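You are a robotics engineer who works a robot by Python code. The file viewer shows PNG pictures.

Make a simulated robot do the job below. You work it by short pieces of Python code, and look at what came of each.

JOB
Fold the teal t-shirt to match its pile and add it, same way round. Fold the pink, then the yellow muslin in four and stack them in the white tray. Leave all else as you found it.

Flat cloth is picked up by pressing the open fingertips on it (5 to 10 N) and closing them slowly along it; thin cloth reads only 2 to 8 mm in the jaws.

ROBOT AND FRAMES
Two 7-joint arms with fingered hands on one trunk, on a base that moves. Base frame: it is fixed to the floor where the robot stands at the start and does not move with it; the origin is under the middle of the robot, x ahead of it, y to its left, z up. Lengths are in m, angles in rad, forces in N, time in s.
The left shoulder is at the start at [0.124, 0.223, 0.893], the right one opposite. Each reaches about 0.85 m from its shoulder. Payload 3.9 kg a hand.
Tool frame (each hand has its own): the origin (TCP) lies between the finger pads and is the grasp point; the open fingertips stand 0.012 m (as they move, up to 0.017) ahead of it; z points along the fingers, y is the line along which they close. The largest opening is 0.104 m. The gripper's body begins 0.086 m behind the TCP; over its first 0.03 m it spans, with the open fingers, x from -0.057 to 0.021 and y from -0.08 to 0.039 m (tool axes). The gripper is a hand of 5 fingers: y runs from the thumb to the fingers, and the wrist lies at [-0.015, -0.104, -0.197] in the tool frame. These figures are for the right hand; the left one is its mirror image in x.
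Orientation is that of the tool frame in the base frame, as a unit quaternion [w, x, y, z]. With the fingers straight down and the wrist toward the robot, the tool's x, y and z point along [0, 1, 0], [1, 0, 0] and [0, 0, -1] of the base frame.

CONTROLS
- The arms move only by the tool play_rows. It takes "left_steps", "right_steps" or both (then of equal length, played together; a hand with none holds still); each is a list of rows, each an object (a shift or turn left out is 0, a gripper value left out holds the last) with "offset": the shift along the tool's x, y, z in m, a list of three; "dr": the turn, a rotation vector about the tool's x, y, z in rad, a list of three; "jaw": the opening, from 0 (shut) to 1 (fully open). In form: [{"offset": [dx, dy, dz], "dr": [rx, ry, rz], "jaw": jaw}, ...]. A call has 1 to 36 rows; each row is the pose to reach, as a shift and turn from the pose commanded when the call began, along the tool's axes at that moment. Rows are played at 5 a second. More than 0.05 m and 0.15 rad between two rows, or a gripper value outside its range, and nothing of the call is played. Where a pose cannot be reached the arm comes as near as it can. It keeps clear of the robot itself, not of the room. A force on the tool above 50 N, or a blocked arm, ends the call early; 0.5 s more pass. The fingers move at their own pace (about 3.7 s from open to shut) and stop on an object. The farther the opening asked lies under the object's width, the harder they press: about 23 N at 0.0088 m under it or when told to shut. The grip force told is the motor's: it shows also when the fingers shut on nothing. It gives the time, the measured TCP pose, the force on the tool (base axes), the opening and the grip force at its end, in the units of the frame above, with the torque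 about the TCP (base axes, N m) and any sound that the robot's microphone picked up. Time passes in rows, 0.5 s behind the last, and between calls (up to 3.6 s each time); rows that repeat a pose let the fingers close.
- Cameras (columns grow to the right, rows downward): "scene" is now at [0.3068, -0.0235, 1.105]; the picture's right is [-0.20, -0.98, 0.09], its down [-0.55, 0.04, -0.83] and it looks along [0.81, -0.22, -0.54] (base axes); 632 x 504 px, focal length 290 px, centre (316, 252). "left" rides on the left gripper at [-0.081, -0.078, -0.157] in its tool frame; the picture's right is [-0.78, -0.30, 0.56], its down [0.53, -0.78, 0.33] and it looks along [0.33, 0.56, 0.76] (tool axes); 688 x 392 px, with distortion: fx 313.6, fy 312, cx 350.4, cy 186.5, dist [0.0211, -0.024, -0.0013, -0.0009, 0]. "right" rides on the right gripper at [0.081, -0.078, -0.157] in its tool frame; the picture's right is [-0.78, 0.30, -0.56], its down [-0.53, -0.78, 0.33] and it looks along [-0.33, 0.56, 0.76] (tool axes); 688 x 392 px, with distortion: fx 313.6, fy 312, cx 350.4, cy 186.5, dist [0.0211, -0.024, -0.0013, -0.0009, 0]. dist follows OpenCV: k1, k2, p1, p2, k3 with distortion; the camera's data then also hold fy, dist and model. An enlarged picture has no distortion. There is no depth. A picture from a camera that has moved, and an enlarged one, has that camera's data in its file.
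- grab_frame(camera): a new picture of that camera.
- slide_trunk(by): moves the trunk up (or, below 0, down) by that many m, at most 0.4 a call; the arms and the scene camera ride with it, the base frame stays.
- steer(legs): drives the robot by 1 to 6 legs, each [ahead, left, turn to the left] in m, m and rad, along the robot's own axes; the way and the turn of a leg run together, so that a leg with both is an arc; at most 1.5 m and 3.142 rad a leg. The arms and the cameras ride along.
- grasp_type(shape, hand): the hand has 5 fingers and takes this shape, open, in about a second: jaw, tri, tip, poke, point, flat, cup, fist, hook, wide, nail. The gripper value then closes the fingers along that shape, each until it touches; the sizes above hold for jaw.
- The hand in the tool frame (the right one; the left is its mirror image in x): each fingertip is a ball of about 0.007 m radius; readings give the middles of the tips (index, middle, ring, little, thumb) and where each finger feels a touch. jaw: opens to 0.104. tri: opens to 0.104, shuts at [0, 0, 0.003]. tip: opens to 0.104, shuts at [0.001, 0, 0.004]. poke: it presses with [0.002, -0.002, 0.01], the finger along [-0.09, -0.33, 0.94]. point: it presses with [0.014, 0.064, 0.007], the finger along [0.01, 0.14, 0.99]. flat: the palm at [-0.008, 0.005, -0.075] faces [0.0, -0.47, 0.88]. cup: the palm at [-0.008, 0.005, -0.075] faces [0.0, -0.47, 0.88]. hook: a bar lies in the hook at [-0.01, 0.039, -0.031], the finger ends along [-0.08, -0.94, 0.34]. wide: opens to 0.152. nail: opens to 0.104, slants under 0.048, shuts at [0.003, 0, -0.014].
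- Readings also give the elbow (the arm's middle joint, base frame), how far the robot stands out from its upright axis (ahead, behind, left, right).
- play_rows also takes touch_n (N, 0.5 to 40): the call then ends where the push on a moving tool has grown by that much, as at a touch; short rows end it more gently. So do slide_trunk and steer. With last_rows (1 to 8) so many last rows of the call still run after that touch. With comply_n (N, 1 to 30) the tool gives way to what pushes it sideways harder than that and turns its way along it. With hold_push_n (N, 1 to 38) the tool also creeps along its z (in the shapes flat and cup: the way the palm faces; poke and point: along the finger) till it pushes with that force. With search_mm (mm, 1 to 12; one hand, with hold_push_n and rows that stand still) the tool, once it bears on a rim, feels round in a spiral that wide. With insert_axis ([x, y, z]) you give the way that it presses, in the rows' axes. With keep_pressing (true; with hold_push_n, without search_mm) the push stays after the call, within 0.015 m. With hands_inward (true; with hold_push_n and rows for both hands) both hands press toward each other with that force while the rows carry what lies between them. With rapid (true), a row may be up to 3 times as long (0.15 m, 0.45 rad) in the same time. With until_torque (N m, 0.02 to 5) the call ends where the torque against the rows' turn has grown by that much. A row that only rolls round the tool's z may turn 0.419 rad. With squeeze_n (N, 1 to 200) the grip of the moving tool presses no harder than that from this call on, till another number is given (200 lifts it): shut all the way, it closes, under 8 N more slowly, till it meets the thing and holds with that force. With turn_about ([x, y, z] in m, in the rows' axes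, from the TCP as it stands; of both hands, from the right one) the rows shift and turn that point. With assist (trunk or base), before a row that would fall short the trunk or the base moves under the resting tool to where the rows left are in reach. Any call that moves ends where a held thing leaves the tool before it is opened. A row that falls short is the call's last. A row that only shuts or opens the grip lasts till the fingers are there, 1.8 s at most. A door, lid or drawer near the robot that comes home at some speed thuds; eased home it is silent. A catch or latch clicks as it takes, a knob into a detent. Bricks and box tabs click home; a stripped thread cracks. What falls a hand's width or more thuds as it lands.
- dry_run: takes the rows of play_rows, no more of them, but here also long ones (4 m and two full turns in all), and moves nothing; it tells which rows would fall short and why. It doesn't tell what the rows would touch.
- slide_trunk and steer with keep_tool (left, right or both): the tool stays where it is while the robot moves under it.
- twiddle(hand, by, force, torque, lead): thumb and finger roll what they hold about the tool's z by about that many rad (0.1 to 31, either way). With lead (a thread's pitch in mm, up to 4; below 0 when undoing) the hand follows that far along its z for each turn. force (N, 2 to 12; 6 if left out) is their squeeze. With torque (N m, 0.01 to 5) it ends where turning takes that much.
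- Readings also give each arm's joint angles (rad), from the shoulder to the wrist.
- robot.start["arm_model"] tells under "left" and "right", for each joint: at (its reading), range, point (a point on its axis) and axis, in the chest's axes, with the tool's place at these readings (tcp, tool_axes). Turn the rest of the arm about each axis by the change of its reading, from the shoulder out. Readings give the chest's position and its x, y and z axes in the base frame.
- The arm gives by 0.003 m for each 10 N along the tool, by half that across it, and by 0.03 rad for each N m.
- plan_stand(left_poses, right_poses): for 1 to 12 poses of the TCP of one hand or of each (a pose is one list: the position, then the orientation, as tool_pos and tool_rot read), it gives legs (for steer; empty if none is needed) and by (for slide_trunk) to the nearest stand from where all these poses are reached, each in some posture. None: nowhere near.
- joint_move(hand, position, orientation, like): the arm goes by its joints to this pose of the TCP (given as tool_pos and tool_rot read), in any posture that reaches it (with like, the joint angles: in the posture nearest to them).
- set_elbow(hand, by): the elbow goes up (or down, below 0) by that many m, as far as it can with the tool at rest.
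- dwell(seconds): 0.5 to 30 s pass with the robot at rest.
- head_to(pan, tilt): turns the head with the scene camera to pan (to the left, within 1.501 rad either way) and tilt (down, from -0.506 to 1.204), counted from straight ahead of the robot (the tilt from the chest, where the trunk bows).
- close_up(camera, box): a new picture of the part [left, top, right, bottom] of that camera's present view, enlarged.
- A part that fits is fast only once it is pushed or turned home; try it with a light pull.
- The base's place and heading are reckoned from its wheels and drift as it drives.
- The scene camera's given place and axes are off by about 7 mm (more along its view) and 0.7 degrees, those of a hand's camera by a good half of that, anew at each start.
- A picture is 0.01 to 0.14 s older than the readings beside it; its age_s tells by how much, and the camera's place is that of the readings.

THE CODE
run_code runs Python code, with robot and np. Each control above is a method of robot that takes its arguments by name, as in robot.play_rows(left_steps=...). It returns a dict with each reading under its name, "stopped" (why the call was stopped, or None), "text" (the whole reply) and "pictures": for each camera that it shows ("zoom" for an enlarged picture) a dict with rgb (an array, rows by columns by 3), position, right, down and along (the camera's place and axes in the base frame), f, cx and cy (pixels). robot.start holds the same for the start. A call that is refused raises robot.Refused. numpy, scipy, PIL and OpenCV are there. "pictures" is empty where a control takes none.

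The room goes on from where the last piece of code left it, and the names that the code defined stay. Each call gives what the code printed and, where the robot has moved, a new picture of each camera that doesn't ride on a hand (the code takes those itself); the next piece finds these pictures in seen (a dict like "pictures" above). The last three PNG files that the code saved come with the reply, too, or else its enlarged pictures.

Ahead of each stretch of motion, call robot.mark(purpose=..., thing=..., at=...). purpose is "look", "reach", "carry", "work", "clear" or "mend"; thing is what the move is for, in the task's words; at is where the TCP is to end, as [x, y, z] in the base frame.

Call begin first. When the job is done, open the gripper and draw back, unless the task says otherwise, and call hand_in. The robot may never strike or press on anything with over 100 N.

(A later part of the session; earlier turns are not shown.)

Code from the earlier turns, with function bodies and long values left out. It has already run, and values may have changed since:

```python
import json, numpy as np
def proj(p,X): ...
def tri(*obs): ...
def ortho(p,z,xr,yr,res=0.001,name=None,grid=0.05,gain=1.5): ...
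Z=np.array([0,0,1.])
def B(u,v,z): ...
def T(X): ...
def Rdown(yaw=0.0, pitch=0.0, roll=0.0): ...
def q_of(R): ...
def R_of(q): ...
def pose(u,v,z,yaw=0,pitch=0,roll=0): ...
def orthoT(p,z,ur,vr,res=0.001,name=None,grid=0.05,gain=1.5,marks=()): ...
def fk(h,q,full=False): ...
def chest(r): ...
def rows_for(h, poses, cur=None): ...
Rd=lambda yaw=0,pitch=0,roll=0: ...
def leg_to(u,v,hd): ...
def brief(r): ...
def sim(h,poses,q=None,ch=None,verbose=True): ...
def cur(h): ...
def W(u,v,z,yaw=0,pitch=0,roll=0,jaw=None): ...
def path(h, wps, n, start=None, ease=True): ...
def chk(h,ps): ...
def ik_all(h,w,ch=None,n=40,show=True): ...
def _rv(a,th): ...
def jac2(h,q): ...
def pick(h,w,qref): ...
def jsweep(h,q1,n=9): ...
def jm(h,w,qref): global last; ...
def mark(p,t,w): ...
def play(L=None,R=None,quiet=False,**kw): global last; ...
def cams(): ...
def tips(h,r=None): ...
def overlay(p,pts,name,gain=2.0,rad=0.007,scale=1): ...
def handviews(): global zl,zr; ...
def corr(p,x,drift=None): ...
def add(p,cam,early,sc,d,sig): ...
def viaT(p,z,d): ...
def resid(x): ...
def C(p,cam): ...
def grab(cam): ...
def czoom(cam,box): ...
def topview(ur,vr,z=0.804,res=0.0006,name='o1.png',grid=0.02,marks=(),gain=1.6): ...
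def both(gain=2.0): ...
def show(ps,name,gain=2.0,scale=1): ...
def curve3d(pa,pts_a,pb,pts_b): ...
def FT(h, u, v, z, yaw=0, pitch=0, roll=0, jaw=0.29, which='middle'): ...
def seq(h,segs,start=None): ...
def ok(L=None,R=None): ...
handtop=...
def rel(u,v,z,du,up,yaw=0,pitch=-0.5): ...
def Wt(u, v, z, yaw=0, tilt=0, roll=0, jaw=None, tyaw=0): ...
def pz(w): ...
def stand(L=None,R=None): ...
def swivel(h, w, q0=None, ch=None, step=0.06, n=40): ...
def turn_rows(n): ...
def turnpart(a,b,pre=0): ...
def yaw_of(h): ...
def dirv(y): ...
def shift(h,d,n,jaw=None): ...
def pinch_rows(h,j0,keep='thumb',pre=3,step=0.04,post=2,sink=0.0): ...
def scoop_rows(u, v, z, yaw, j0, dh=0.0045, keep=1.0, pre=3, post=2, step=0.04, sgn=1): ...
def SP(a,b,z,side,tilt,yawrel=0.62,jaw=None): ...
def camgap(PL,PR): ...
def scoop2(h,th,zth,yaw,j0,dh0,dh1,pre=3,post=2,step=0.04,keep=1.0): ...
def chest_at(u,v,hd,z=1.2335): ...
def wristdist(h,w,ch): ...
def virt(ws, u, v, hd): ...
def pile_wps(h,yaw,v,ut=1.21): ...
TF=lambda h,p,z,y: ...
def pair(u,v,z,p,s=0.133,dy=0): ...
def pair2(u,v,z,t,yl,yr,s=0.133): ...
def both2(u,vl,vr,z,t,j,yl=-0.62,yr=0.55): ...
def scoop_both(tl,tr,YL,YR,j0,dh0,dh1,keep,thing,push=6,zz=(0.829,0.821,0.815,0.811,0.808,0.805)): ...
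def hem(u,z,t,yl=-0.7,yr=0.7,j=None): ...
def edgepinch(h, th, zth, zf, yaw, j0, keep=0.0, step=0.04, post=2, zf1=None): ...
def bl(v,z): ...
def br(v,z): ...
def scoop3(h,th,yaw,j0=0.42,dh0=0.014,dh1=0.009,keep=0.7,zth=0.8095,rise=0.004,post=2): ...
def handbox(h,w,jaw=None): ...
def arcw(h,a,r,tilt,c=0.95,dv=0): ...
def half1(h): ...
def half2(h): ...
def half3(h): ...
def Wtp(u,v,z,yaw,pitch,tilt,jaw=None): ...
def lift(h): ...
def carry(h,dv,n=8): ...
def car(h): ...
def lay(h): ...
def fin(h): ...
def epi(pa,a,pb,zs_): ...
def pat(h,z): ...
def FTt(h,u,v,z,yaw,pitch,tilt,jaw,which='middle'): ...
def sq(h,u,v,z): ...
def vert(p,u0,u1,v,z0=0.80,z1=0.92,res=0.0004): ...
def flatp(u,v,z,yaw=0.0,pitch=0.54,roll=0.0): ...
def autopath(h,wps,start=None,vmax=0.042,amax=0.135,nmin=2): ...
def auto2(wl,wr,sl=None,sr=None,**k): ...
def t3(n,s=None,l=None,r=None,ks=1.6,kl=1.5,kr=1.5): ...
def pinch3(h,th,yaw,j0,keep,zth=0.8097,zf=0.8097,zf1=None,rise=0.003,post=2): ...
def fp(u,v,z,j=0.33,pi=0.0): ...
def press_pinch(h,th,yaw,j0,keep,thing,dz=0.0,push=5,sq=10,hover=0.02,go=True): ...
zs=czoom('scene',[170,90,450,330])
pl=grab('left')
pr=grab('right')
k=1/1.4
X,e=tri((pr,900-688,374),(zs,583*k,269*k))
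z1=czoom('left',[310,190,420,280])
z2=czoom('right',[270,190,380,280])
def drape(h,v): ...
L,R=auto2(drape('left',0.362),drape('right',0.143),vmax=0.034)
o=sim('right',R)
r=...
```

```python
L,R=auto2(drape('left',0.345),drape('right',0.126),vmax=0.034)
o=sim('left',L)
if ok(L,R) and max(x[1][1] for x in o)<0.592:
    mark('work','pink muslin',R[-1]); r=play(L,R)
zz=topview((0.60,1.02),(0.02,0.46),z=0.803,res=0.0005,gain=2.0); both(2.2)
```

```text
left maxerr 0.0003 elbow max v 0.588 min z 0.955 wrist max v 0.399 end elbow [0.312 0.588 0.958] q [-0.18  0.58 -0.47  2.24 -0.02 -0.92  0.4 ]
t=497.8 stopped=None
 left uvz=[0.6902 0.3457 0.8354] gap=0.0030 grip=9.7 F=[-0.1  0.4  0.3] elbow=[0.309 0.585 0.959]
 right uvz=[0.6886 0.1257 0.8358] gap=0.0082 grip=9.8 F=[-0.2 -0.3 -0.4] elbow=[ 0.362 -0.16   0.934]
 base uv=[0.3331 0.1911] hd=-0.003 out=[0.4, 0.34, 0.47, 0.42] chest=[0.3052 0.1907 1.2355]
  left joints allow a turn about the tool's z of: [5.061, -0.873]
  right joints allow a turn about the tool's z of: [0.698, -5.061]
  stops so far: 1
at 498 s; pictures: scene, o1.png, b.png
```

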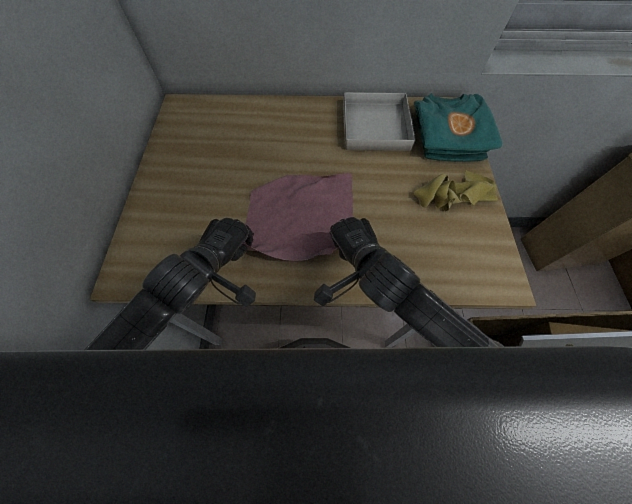

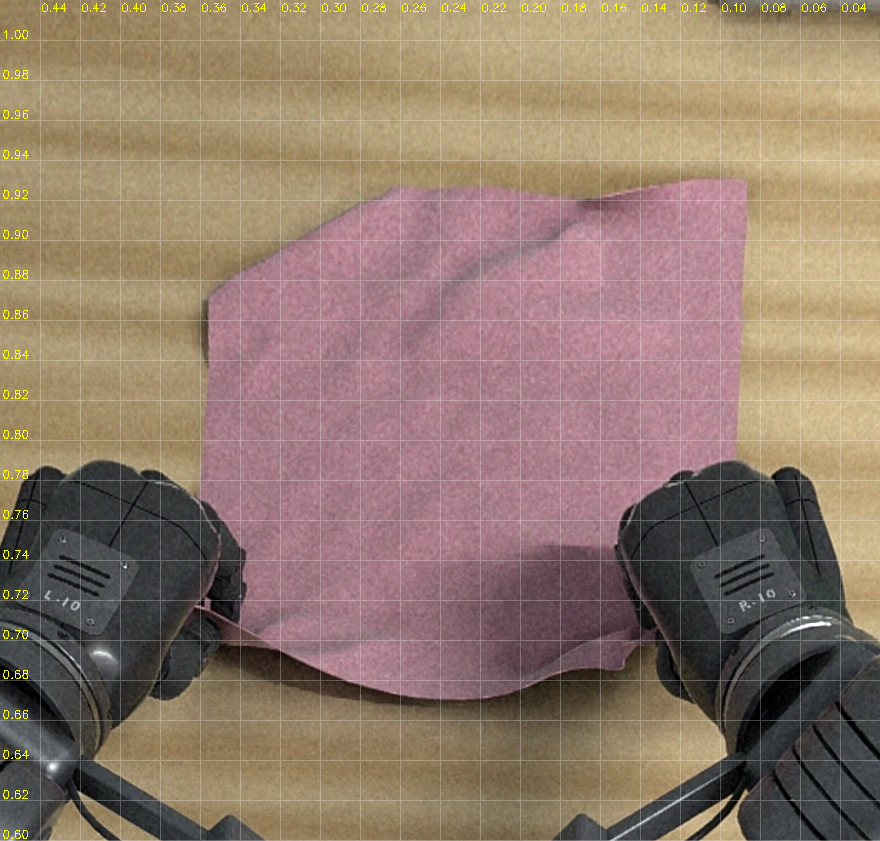

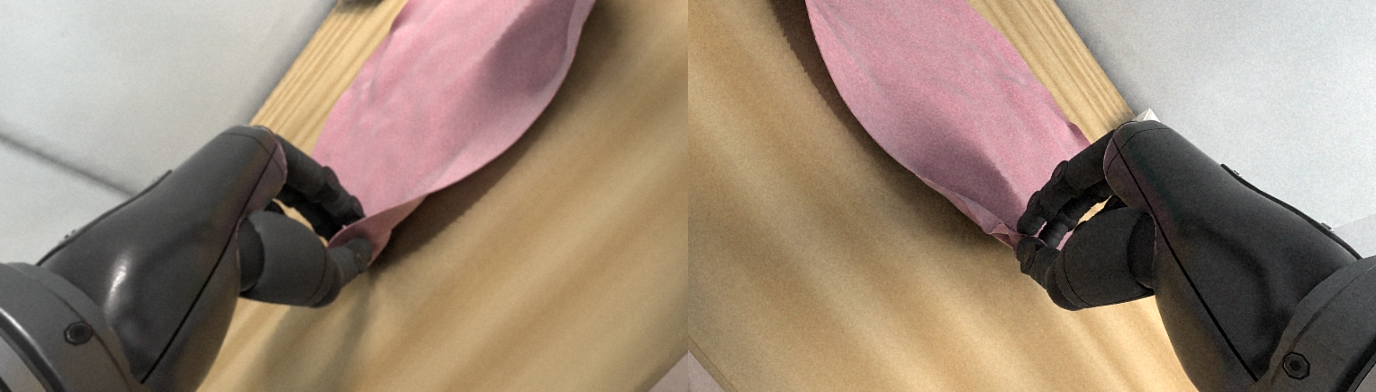

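```python
def rehang(h,v):
    y=-0.42 if h=='left' else 0.42
    return [Wt(0.745,v,0.92,y,0.3),Wt(0.745,v,1.03,y,0.3),Wt(0.725,v,1.08,y,0.25)]
L,R=auto2(rehang('left',0.343),rehang('right',0.124),vmax=0.04)
print(len(L),camgap(L,R).min(1),ok(L,R)); o=sim('left',L); print([round(float(x[1][1]),3) for x in o]); o=sim('right',R); print(handbox('left',L[-1])[-2:])
```

```text
10 [0.126 0.219] True
left maxerr 0.0000 elbow max v 0.590 min z 0.955 wrist max v 0.399 end elbow [0.522 0.576 1.012] q [ 0.62  0.54 -0.36  2.47  0.62 -1.82  0.42]
[0.586, 0.587, 0.588, 0.589, 0.59, 0.588, 0.585, 0.58, 0.577, 0.576]
right maxerr 0.0000 elbow max v -0.103 min z 0.934 wrist max v 0.072 end elbow [ 0.56  -0.103  1.   ] q [ 0.7   0.25 -0.59  2.4   0.34 -1.95  0.45]
[[0.5851 0.3008 1.2063]
 [0.5902 0.3991 1.2489]]
at 498 s; pictures: scene
```

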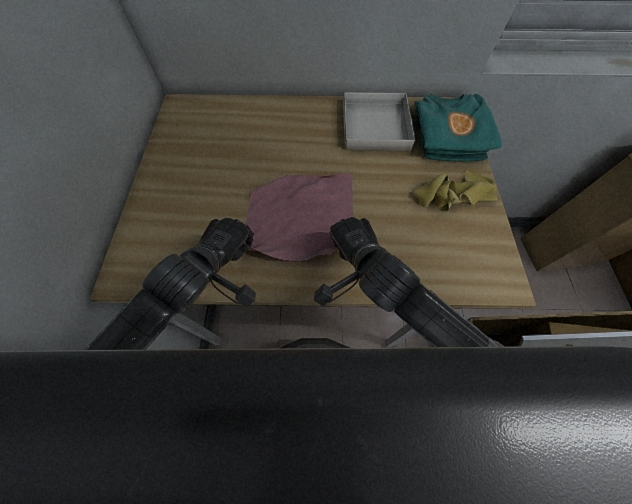

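```python
mark('mend','pink muslin',R[-1]); r=play(L,R)
zs=czoom('scene',[150,100,450,340]); show([zs],'s.png',gain=2.2,scale=1.4); both(2.2)
```

```text
t=501.0 stopped=None
 left uvz=[0.7252 0.3418 1.08  ] gap=0.0030 grip=9.7 F=[-0.2  0.3  0. ] elbow=[0.526 0.581 1.018]
 right uvz=[0.726  0.1239 1.0805] gap=0.0080 grip=10.0 F=[-0.3 -0.4 -0.3] elbow=[ 0.561 -0.094  0.995]
 base uv=[0.3331 0.1911] hd=-0.003 out=[0.44, 0.34, 0.46, 0.36] chest=[0.3071 0.191  1.2353]
  left joints allow a turn about the tool's z of: [4.014, -0.349]
  right joints allow a turn about the tool's z of: [0.175, -4.189]
  stops so far: 1
at 502 s; pictures: scene, s.png, b.png
```

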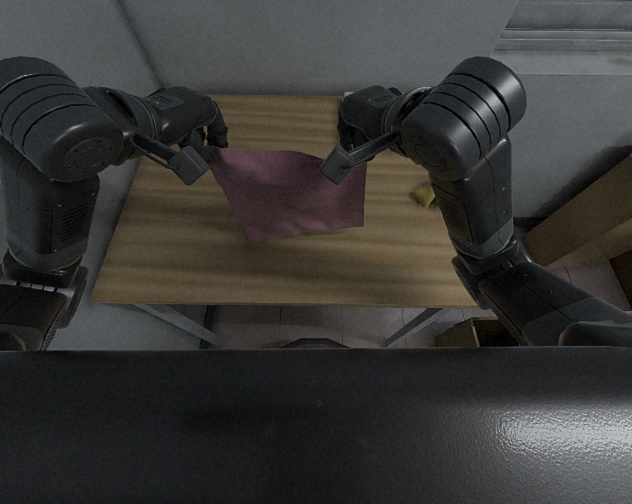

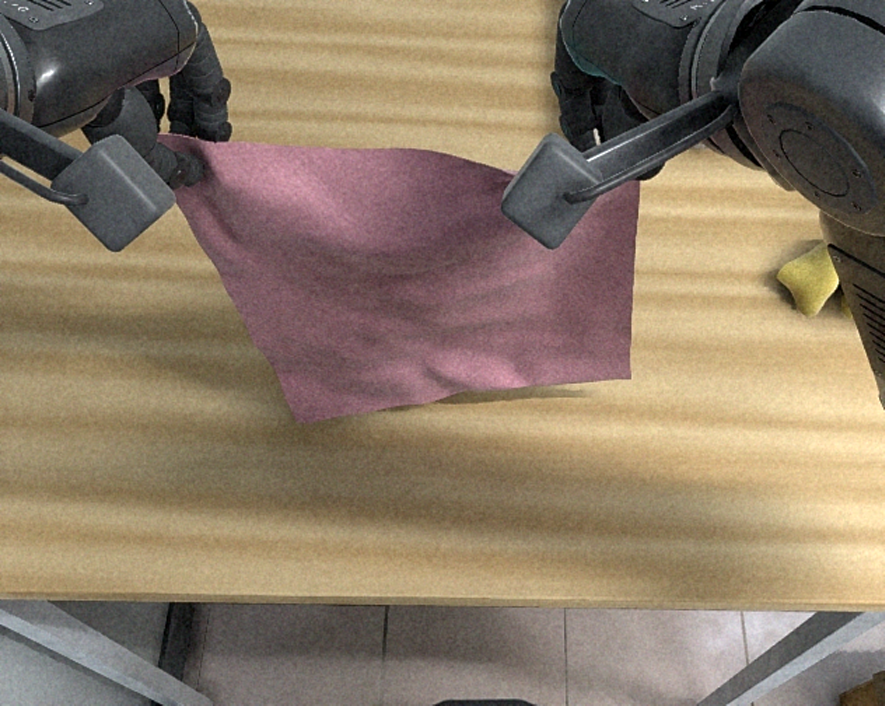

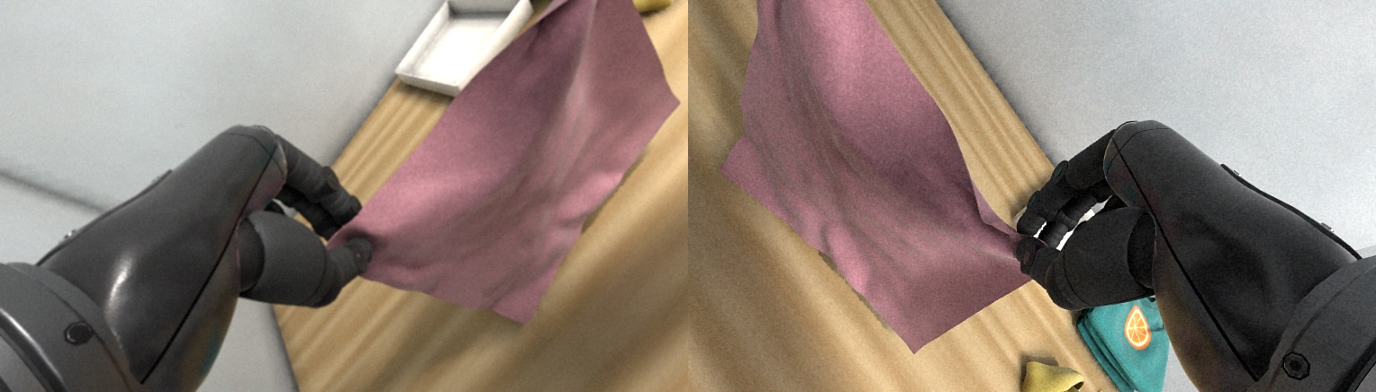

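```python
def drape2(h,v):
    y=-0.42 if h=='left' else 0.42
    return [Wt(0.718,v,1.052,y,0.22),Wt(0.755,v,1.028,y,0.2),Wt(0.815,v,0.985,y,0.1),Wt(0.895,v,0.905,y,0.0)]
L,R=auto2(drape2('left',0.343),drape2('right',0.124),vmax=0.03)
o=sim('left',L); o2=sim('right',R); print(len(L),camgap(L,R).min(1))
if ok(L,R) and max(x[1][1] for x in o)<0.595:
    mark('work','pink muslin',R[-1]); r=play(L,R)
zz=topview((0.60,1.02),(0.02,0.46),z=0.803,res=0.0005,gain=2.0); both(2.2)
```

```text
left maxerr 0.0003 elbow max v 0.585 min z 0.996 wrist max v 0.399 end elbow [0.549 0.527 1.003] q [ 0.67  0.38 -0.51  1.54  0.59 -1.31  0.08]
right maxerr 0.0003 elbow max v -0.066 min z 0.968 wrist max v 0.068 end elbow [ 0.558 -0.066  0.989] q [ 0.67  0.13 -0.49  1.49  0.37 -1.37  0.1 ]
13 [0.132 0.218]
t=506.7 stopped=None
 left uvz=[0.8959 0.3422 0.9049] gap=0.0030 grip=10.0 F=[-0.3  0.3  0.4] elbow=[0.55  0.531 1.007]
 right uvz=[0.8944 0.1246 0.9042] gap=0.0080 grip=10.5 F=[-0.2  0.  -0.2] elbow=[ 0.569 -0.096  1.003]
 base uv=[0.3331 0.1911] hd=-0.003 out=[0.61, 0.33, 0.42, 0.36] chest=[0.3083 0.1909 1.2357]
  left joints allow a turn about the tool's z of: [1.571, -2.443]
  right joints allow a turn about the tool's z of: [2.094, -1.571]
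  stops so far: 1
at 507 s; pictures: scene, o1.png, b.png
```

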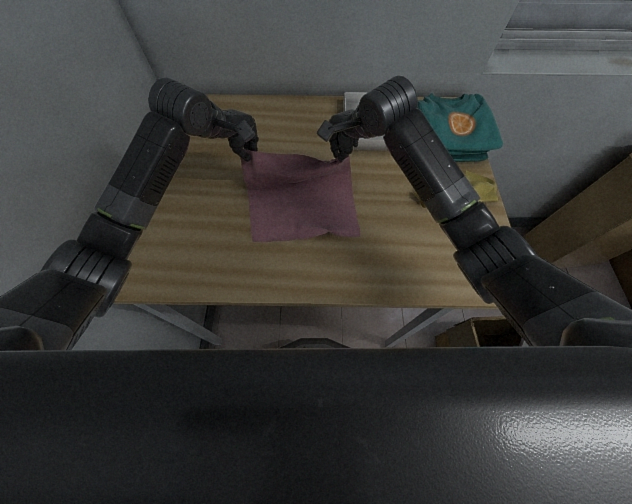

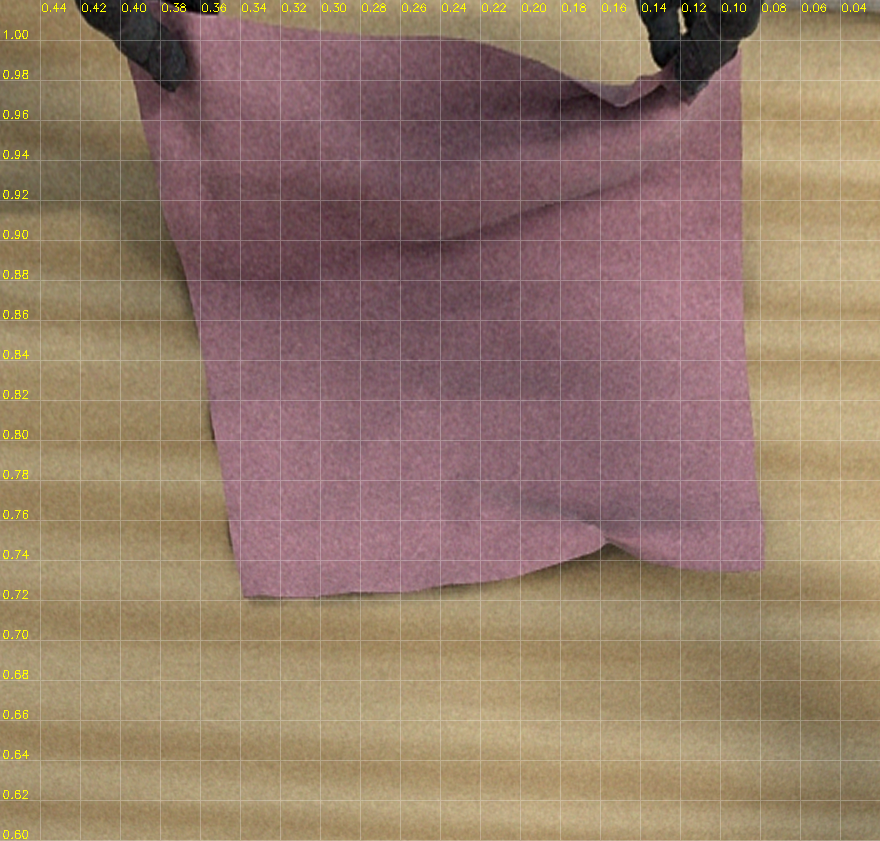

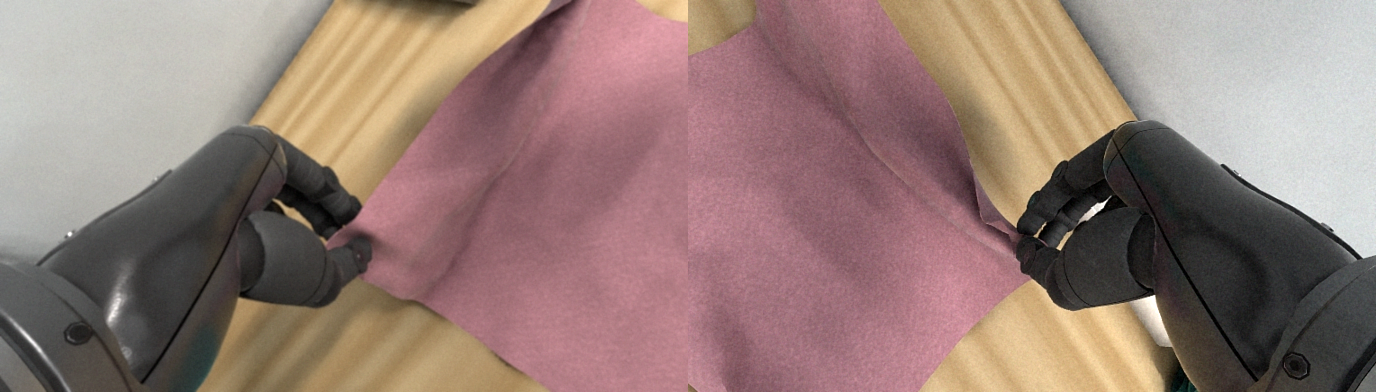

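```python
def foldb(h):
    y=-0.42 if h=='left' else 0.42; v0,v1,du=(0.343,0.322,0) if h=='left' else (0.124,0.101,0.014)
    return [Wt(0.855+du/2,v0-0.006,0.908,y+0.03,0.12),Wt(0.80+du,v0-0.013,0.89,y+0.05,0.25),Wt(0.762+du,v1+0.002,0.853,y+0.07,0.35),Wt(0.745+du,v1,0.826,y+0.08,0.4)]
L,R=auto2(foldb('left'),foldb('right'),vmax=0.026)
o=sim('left',L); o2=sim('right',R); print(len(L),camgap(L,R).min(1))
if ok(L,R) and max(x[1][1] for x in o)<0.595:
    mark('work','pink muslin',R[-1]); r=play(L,R)
zz=topview((0.64,0.94),(0.02,0.42),z=0.804,res=0.0005,gain=2.0); both(2.2)
```

```text
left maxerr 0.0000 elbow max v 0.565 min z 0.938 wrist max v 0.398 end elbow [0.344 0.555 0.938] q [-0.06  0.47 -0.54  2.07 -0.15 -0.83  0.46]
right maxerr 0.0003 elbow max v -0.101 min z 0.941 wrist max v 0.066 end elbow [ 0.386 -0.17   0.941] q [ 0.09  0.47 -0.68  2.   -0.08 -0.84  0.37]
11 [0.133 0.218]
t=510.2 stopped=None
 left uvz=[0.7447 0.3218 0.8269] gap=0.0030 grip=9.8 F=[-0.3  0.5  0.4] elbow=[0.344 0.553 0.939]
 right uvz=[0.7596 0.101  0.8262] gap=0.0080 grip=10.3 F=[ 0.  -0.1 -0.3] elbow=[ 0.386 -0.168  0.94 ]
 base uv=[0.3331 0.1911] hd=-0.003 out=[0.46, 0.34, 0.44, 0.43] chest=[0.3057 0.1904 1.2356]
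  left joints allow a turn about the tool's z of: [5.061, -0.698]
  right joints allow a turn about the tool's z of: [0.698, -4.887]
  stops so far: 1
at 510 s; pictures: scene, o1.png, b.png
```

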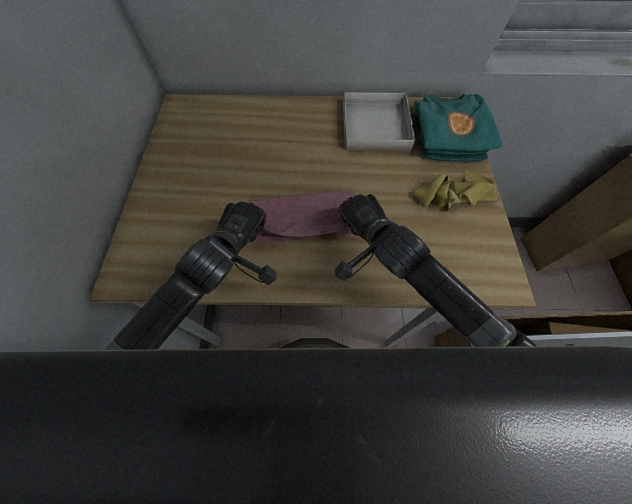

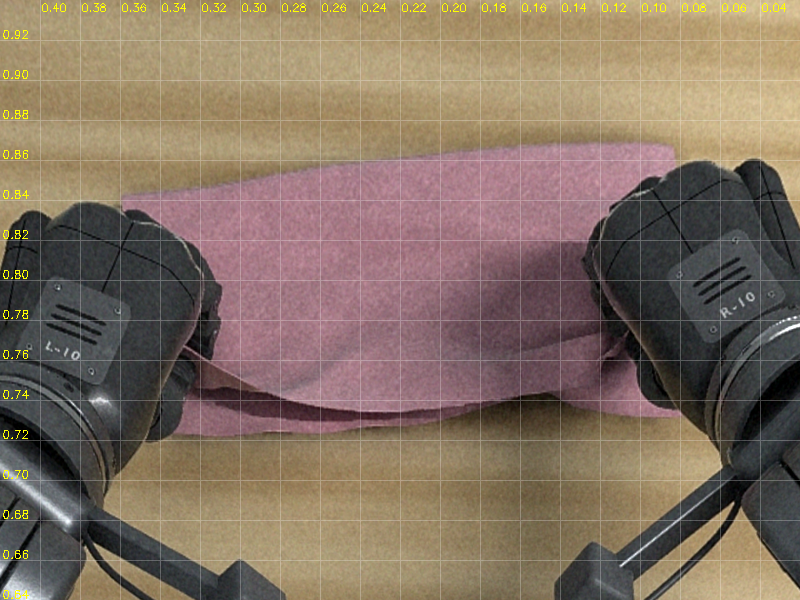

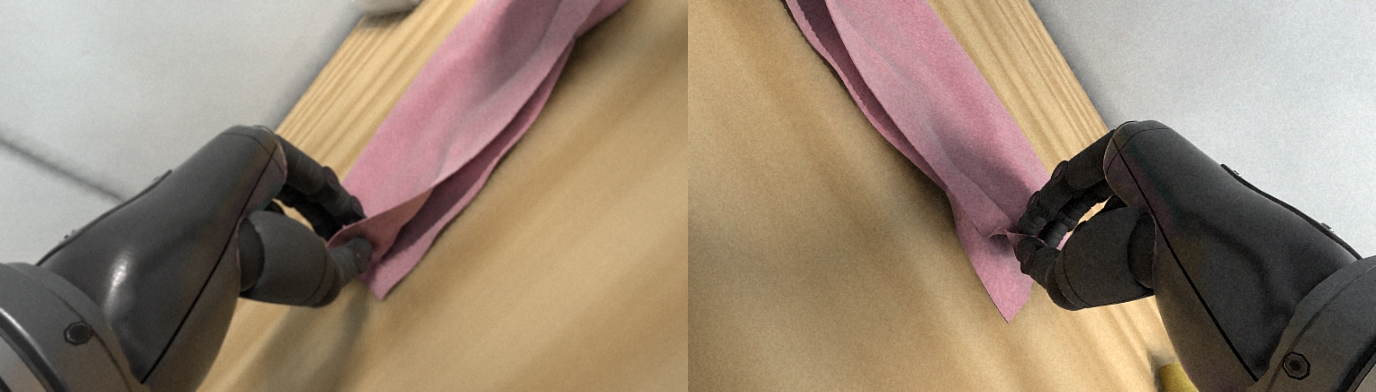

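```python
def rel(h,u,v,y):
    d=dirv(y); a=path(h,[Wt(u,v,0.823,y,0.42)],2)
    for j in(0.1,0.2,0.3,0.3):
        a.append(Wt(u-d[0]*0.052*j,v-d[1]*0.052*j,0.823+0.014*j/0.3,y,0.42-0.1*j/0.3,jaw=j))
    s=1 if h=='left' else -1
    a+=path(h,[Wt(u-0.022,v+s*0.012,0.87,y,0.25,jaw=0.32),Wt(u-0.03,v+s*0.05,0.91,y-s*0.1,0.1,jaw=0.38)],5,start=a[-1])
    return a
L=rel('left',0.745,0.322,-0.34); R=rel('right',0.751,0.100,0.5)
o=sim('left',L); print(chk('left',L))
if ok(L,R) and max(x[1][1] for x in o)<0.597:
    mark('clear','pink muslin',R[-1]); r=play(L,R)
zz=topview((0.64,0.94),(0.02,0.42),z=0.804,res=0.0005,gain=2.0); both(2.2)
```

```text
left maxerr 0.0001 elbow max v 0.623 min z 0.937 wrist max v 0.430 end elbow [0.401 0.623 0.988] q [ 0.16  0.72 -0.41  2.29  0.52 -1.3   0.33]
(np.float64(0.0248), 0.082)
at 510 s; pictures: scene, o1.png, b.png
```

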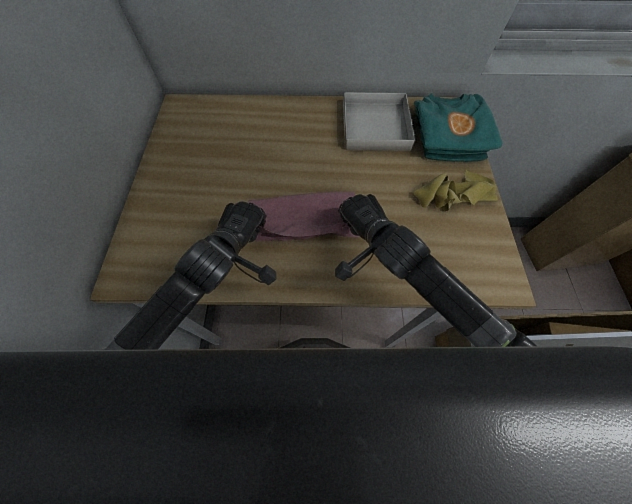

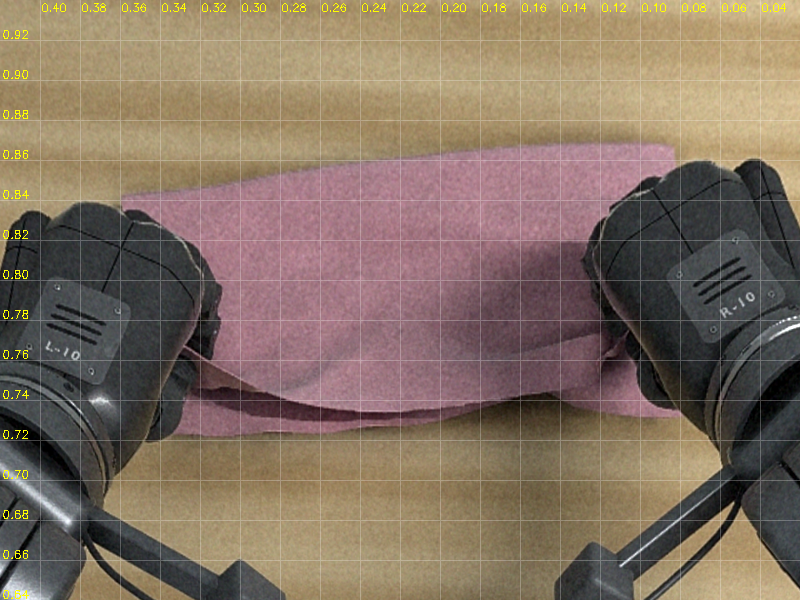

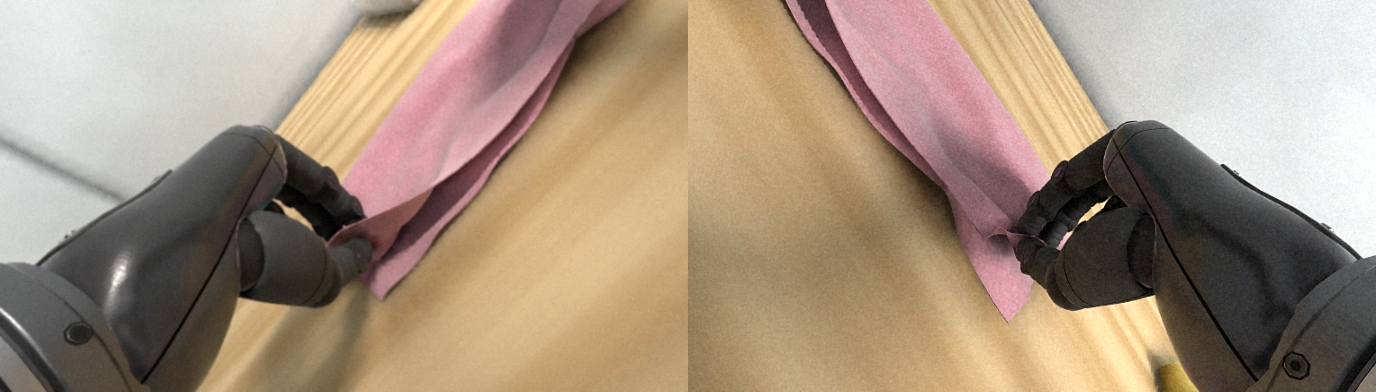

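```python
def rel(h,u,v,y,side):
    d=dirv(y); a=path(h,[Wt(u,v,0.823,y,0.42)],2)
    for j in(0.1,0.2,0.3,0.3):
        a.append(Wt(u-d[0]*0.052*j,v-d[1]*0.052*j,0.823+0.014*j/0.3,y,0.42-0.1*j/0.3,jaw=j))
    a+=path(h,[Wt(u-0.022,v+side*0.2,0.865,y,0.25,jaw=0.32),Wt(u-0.03,v+side,0.895,y,0.12,jaw=0.38)],5,start=a[-1])
    return a
L=rel('left',0.745,0.322,-0.34,0.0); R=rel('right',0.751,0.100,0.5,-0.05)
o=sim('left',L); print(chk('left',L))
if ok(L,R) and max(x[1][1] for x in o)<0.6:
    mark('clear','pink muslin',R[-1]); r=play(L,R)
zz=topview((0.64,0.94),(0.02,0.42),z=0.804,res=0.0005,gain=2.0); both(2.2)
```

```text
left maxerr 0.0001 elbow max v 0.566 min z 0.937 wrist max v 0.376 end elbow [0.404 0.563 0.948] q [ 0.15  0.5  -0.51  2.27  0.23 -1.4   0.4 ]
(np.float64(0.0175), 0.062)
t=512.8 stopped=None
 left uvz=[0.715  0.3219 0.8954] gap=0.0388 grip=0.0 F=[-0.3  0.2  0.4] elbow=[0.402 0.561 0.948]
 right uvz=[0.7208 0.0493 0.8942] gap=0.0370 grip=0.1 F=[-0.1 -0.2 -0.4] elbow=[ 0.418 -0.226  0.98 ]
 base uv=[0.3331 0.1911] hd=-0.003 out=[0.45, 0.34, 0.44, 0.49] chest=[0.3061 0.1898 1.2354]
  left joints allow a turn about the tool's z of: [4.189, -1.396]
  right joints allow a turn about the tool's z of: [1.571, -4.014]
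  stops so far: 1
at 513 s; pictures: scene, o1.png, b.png
```

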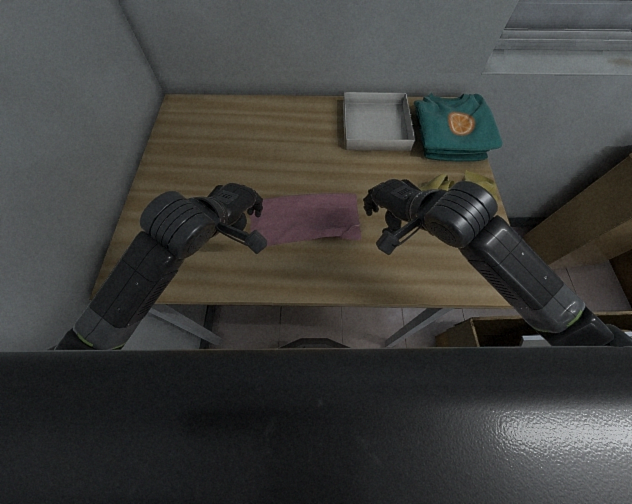

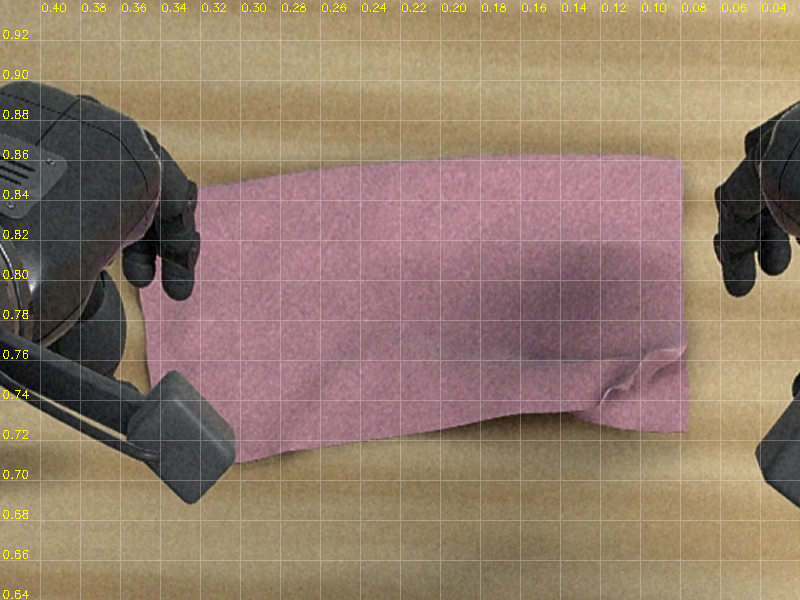

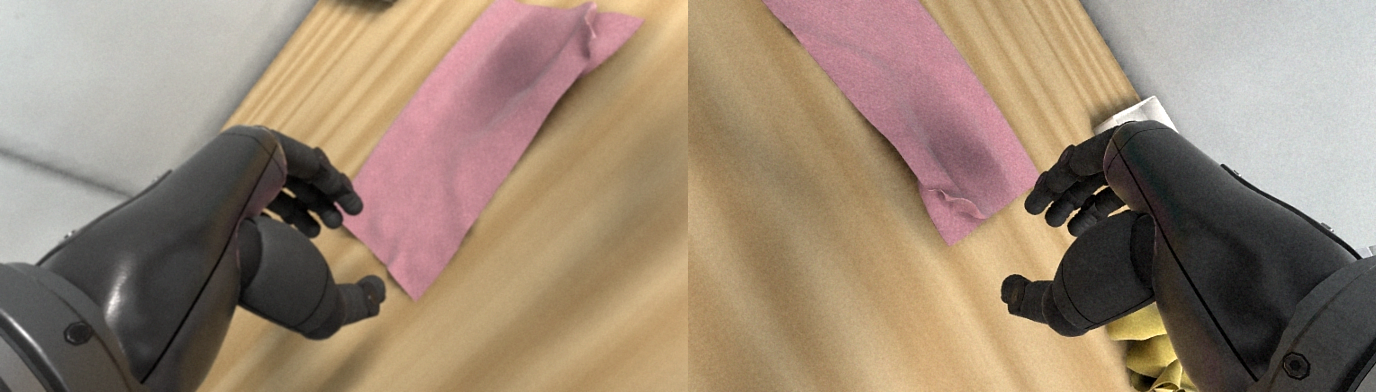

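```python
zr=czoom('right',[215,165,325,255]); zl=czoom('left',[545,0,665,90]); show([zl,zr],'z.png',gain=2.4)
zs=czoom('scene',[330,215,370,247]); show([zs],'s.png',gain=2.4)
a=orthoT(grab('left'),0.804,(0.66,0.90),(0.2,0.40),res=0.0004,grid=0.02,gain=2.4,name='o1.png')
```

```text
at 513 s; pictures: z.png, s.png, o1.png
```

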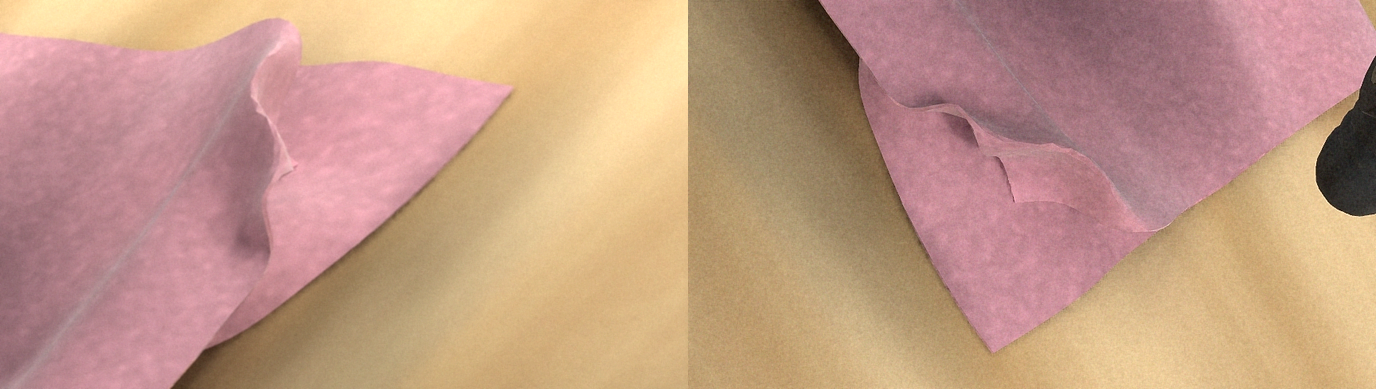

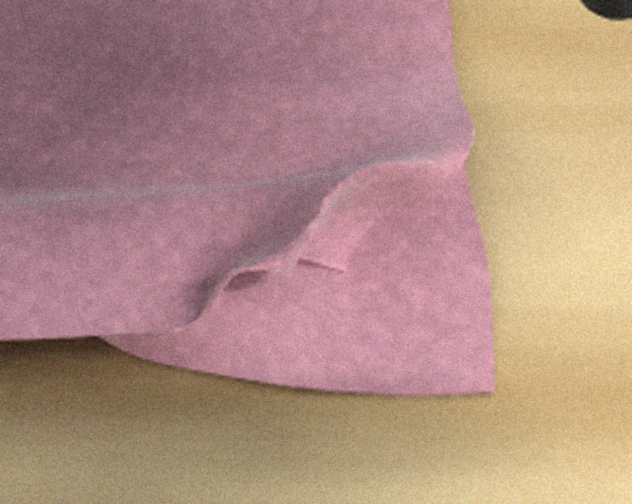

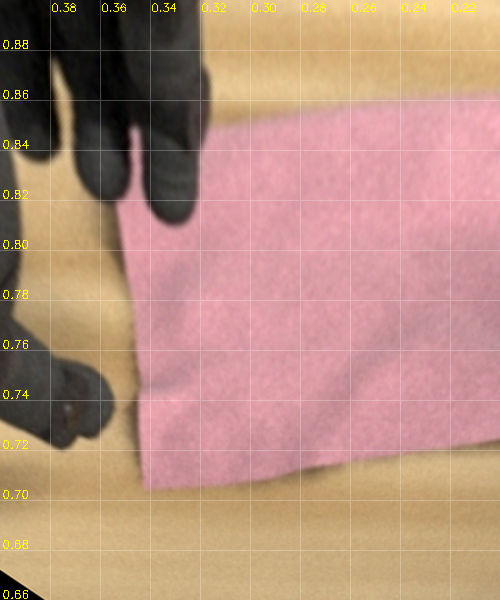

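```python
for n,a,b,c in [('tip',(297,168),(1015,202),(345,268)),('crest',(255,100),(1040,145),(330,195)),('bottom corner',(513,87),(993,352),(494,391))]:
    X,e=tri((zr,b[0]-688,b[1]),(zs,*c)); X2,e2=tri((zl,*a),(zr,b[0]-688,b[1]),(zs,*c)); print(n,T(X),e,T(X2),e2)
```

```text
tip [0.7518 0.096  0.7915] [0.0011, 0.0011] [0.7477 0.0962 0.7981] [0.0003, 0.0012, 0.0015]
crest [0.7508 0.1013 0.8136] [0.0023, 0.0023] [0.7478 0.1014 0.8197] [0.0016, 0.0032, 0.0016]
bottom corner [0.7322 0.073  0.7865] [0.0012, 0.0012] [0.7265 0.074  0.7974] [0.0005, 0.0016, 0.0014]
at 513 s; pictures: none, as the robot has not moved
```

```python
yaw=0.6; d=dirv(yaw); P0=np.array([0.744,0.099])
def th(s,z,j,pi=0.02): 
    p=P0+s*d; return FT('right',p[0],p[1],z,yaw=yaw,pitch=pi,jaw=j,which='thumb')
R=autopath('right',[th(-0.014,0.85,0.24),th(-0.010,0.832,0.24)],vmax=0.03)+[th(-0.005,0.824,0.24),th(0.002,0.816,0.24),th(0.007,0.811,0.24)]
mark('mend','pink muslin',R[-1]); r=play(None,R,quiet=True); print(T(tips('right'))[[0,1,4]], T(r['right_ft_force']))
z1=czoom('right',[250,170,400,290]); z2=czoom('left',[545,0,665,90])
R=[th(0.007,0.8095,0.24)]*2+[th(0.007-0.104*(j-0.24),0.8095,j) for j in(0.28,0.32,0.36,0.40,0.44,0.48,0.52,0.52)]
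r=play(None,R,hold_push_n=2.5); p,R0=cur('right')
R=autopath('right',[(p+Z*0.03,R0,0.5),W(0.745,0.06,0.885,0.9,0.1,jaw=0.4)],vmax=0.03); r=play(None,R,quiet=True)
show([z2,z1],'z.png',gain=2.4)
zz=topview((0.64,0.94),(0.02,0.42),z=0.804,res=0.0005,gain=2.0); both(2.2)
```

```text
[[0.7785 0.1301 0.8108]
 [0.7876 0.1165 0.8109]
 [0.7482 0.1025 0.811 ]] [-0.2668 -0.1698 -0.1   ]
t=517.5 stopped=None
 left uvz=[0.715  0.3227 0.8951] gap=0.0388 grip=0.1 F=[-0.2  0.3  0.1] elbow=[0.402 0.561 0.948]
 right uvz=[0.754  0.1057 0.8135] gap=0.0584 grip=5.5 F=[0.2 0.1 3.3] elbow=[ 0.455 -0.172  0.959]
 base uv=[0.3331 0.1911] hd=-0.003 out=[0.49, 0.34, 0.45, 0.44] chest=[0.306  0.1905 1.2354]
  right joints allow a turn about the tool's z of: [1.571, -3.491]
  stops so far: 1
at 518 s; pictures: scene, z.png, o1.png, b.png
```

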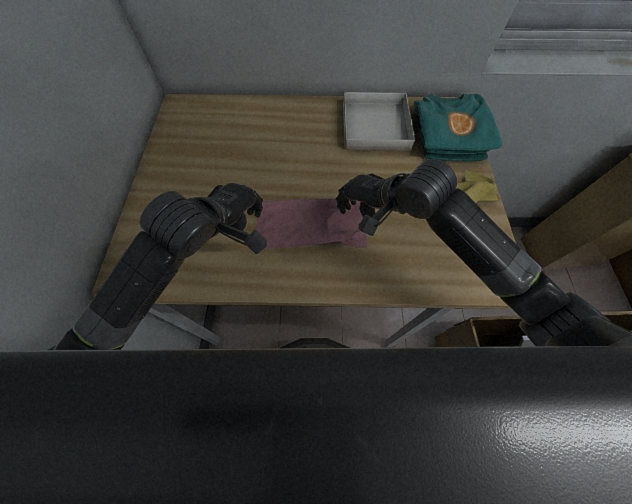

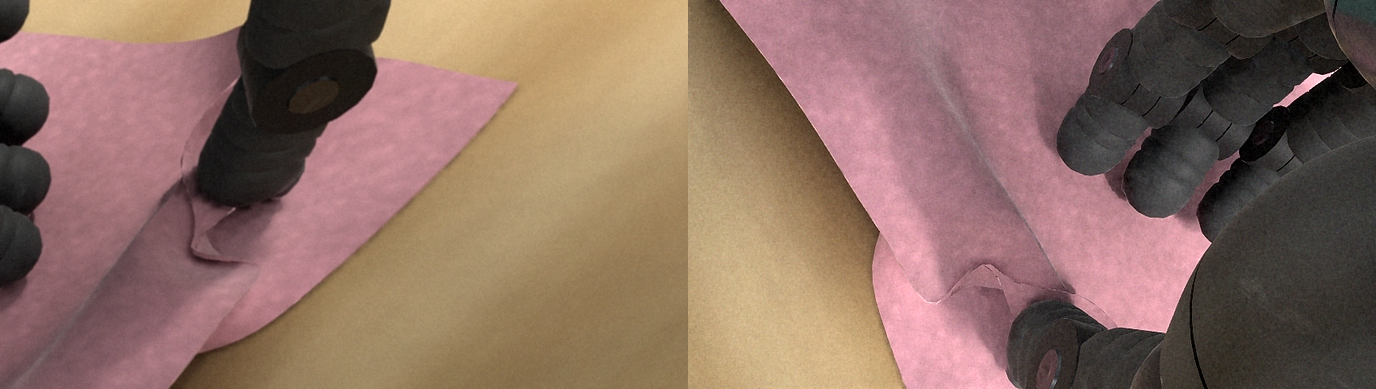

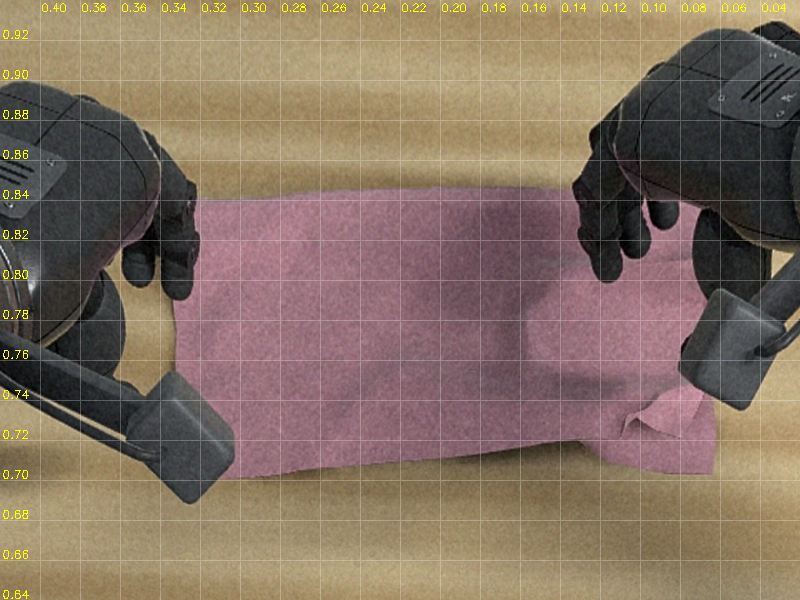

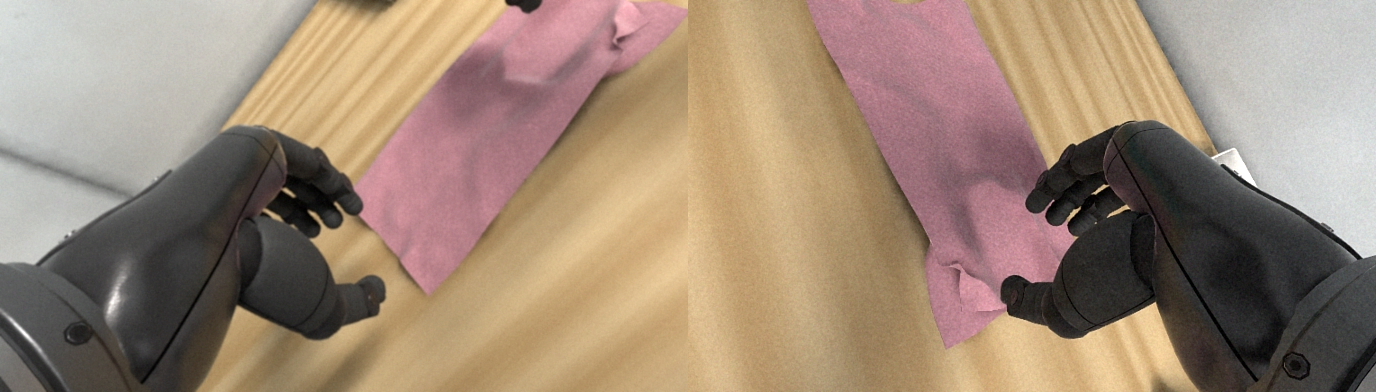

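```python
w=FT('left',0.772,0.347,0.845,yaw=-1.45,pitch=0.04,jaw=0.36,which='thumb')
L,R=auto2([W(0.75,0.325,0.89,-0.9,0.05,jaw=0.36),w],[W(0.76,-0.04,0.93,0.8,0.05,jaw=0.4)],vmax=0.03)
o=sim('left',L); print(len(L),[round(float(x[1][1]),3) for x in o])
if ok(L,R) and max(x[1][1] for x in o)<0.6:
    mark('reach','pink muslin',L[-1]); r=play(L,R)
zz=topview((0.64,0.94),(0.02,0.42),z=0.804,res=0.0005,gain=2.0); both(2.2)
im=handtop('left',z=0.804,half=0.1,name='z.png')
```

```text
left maxerr 0.0000 elbow max v 0.603 min z 0.951 wrist max v 0.435 end elbow [0.513 0.58  1.008] q [ 0.59  0.57 -0.66  1.57  1.32 -1.3  -0.93]
13 [0.566, 0.572, 0.58, 0.588, 0.596, 0.601, 0.603, 0.602, 0.598, 0.593, 0.588, 0.584, 0.58]
at 518 s; pictures: scene, o1.png, b.png, z.png
```

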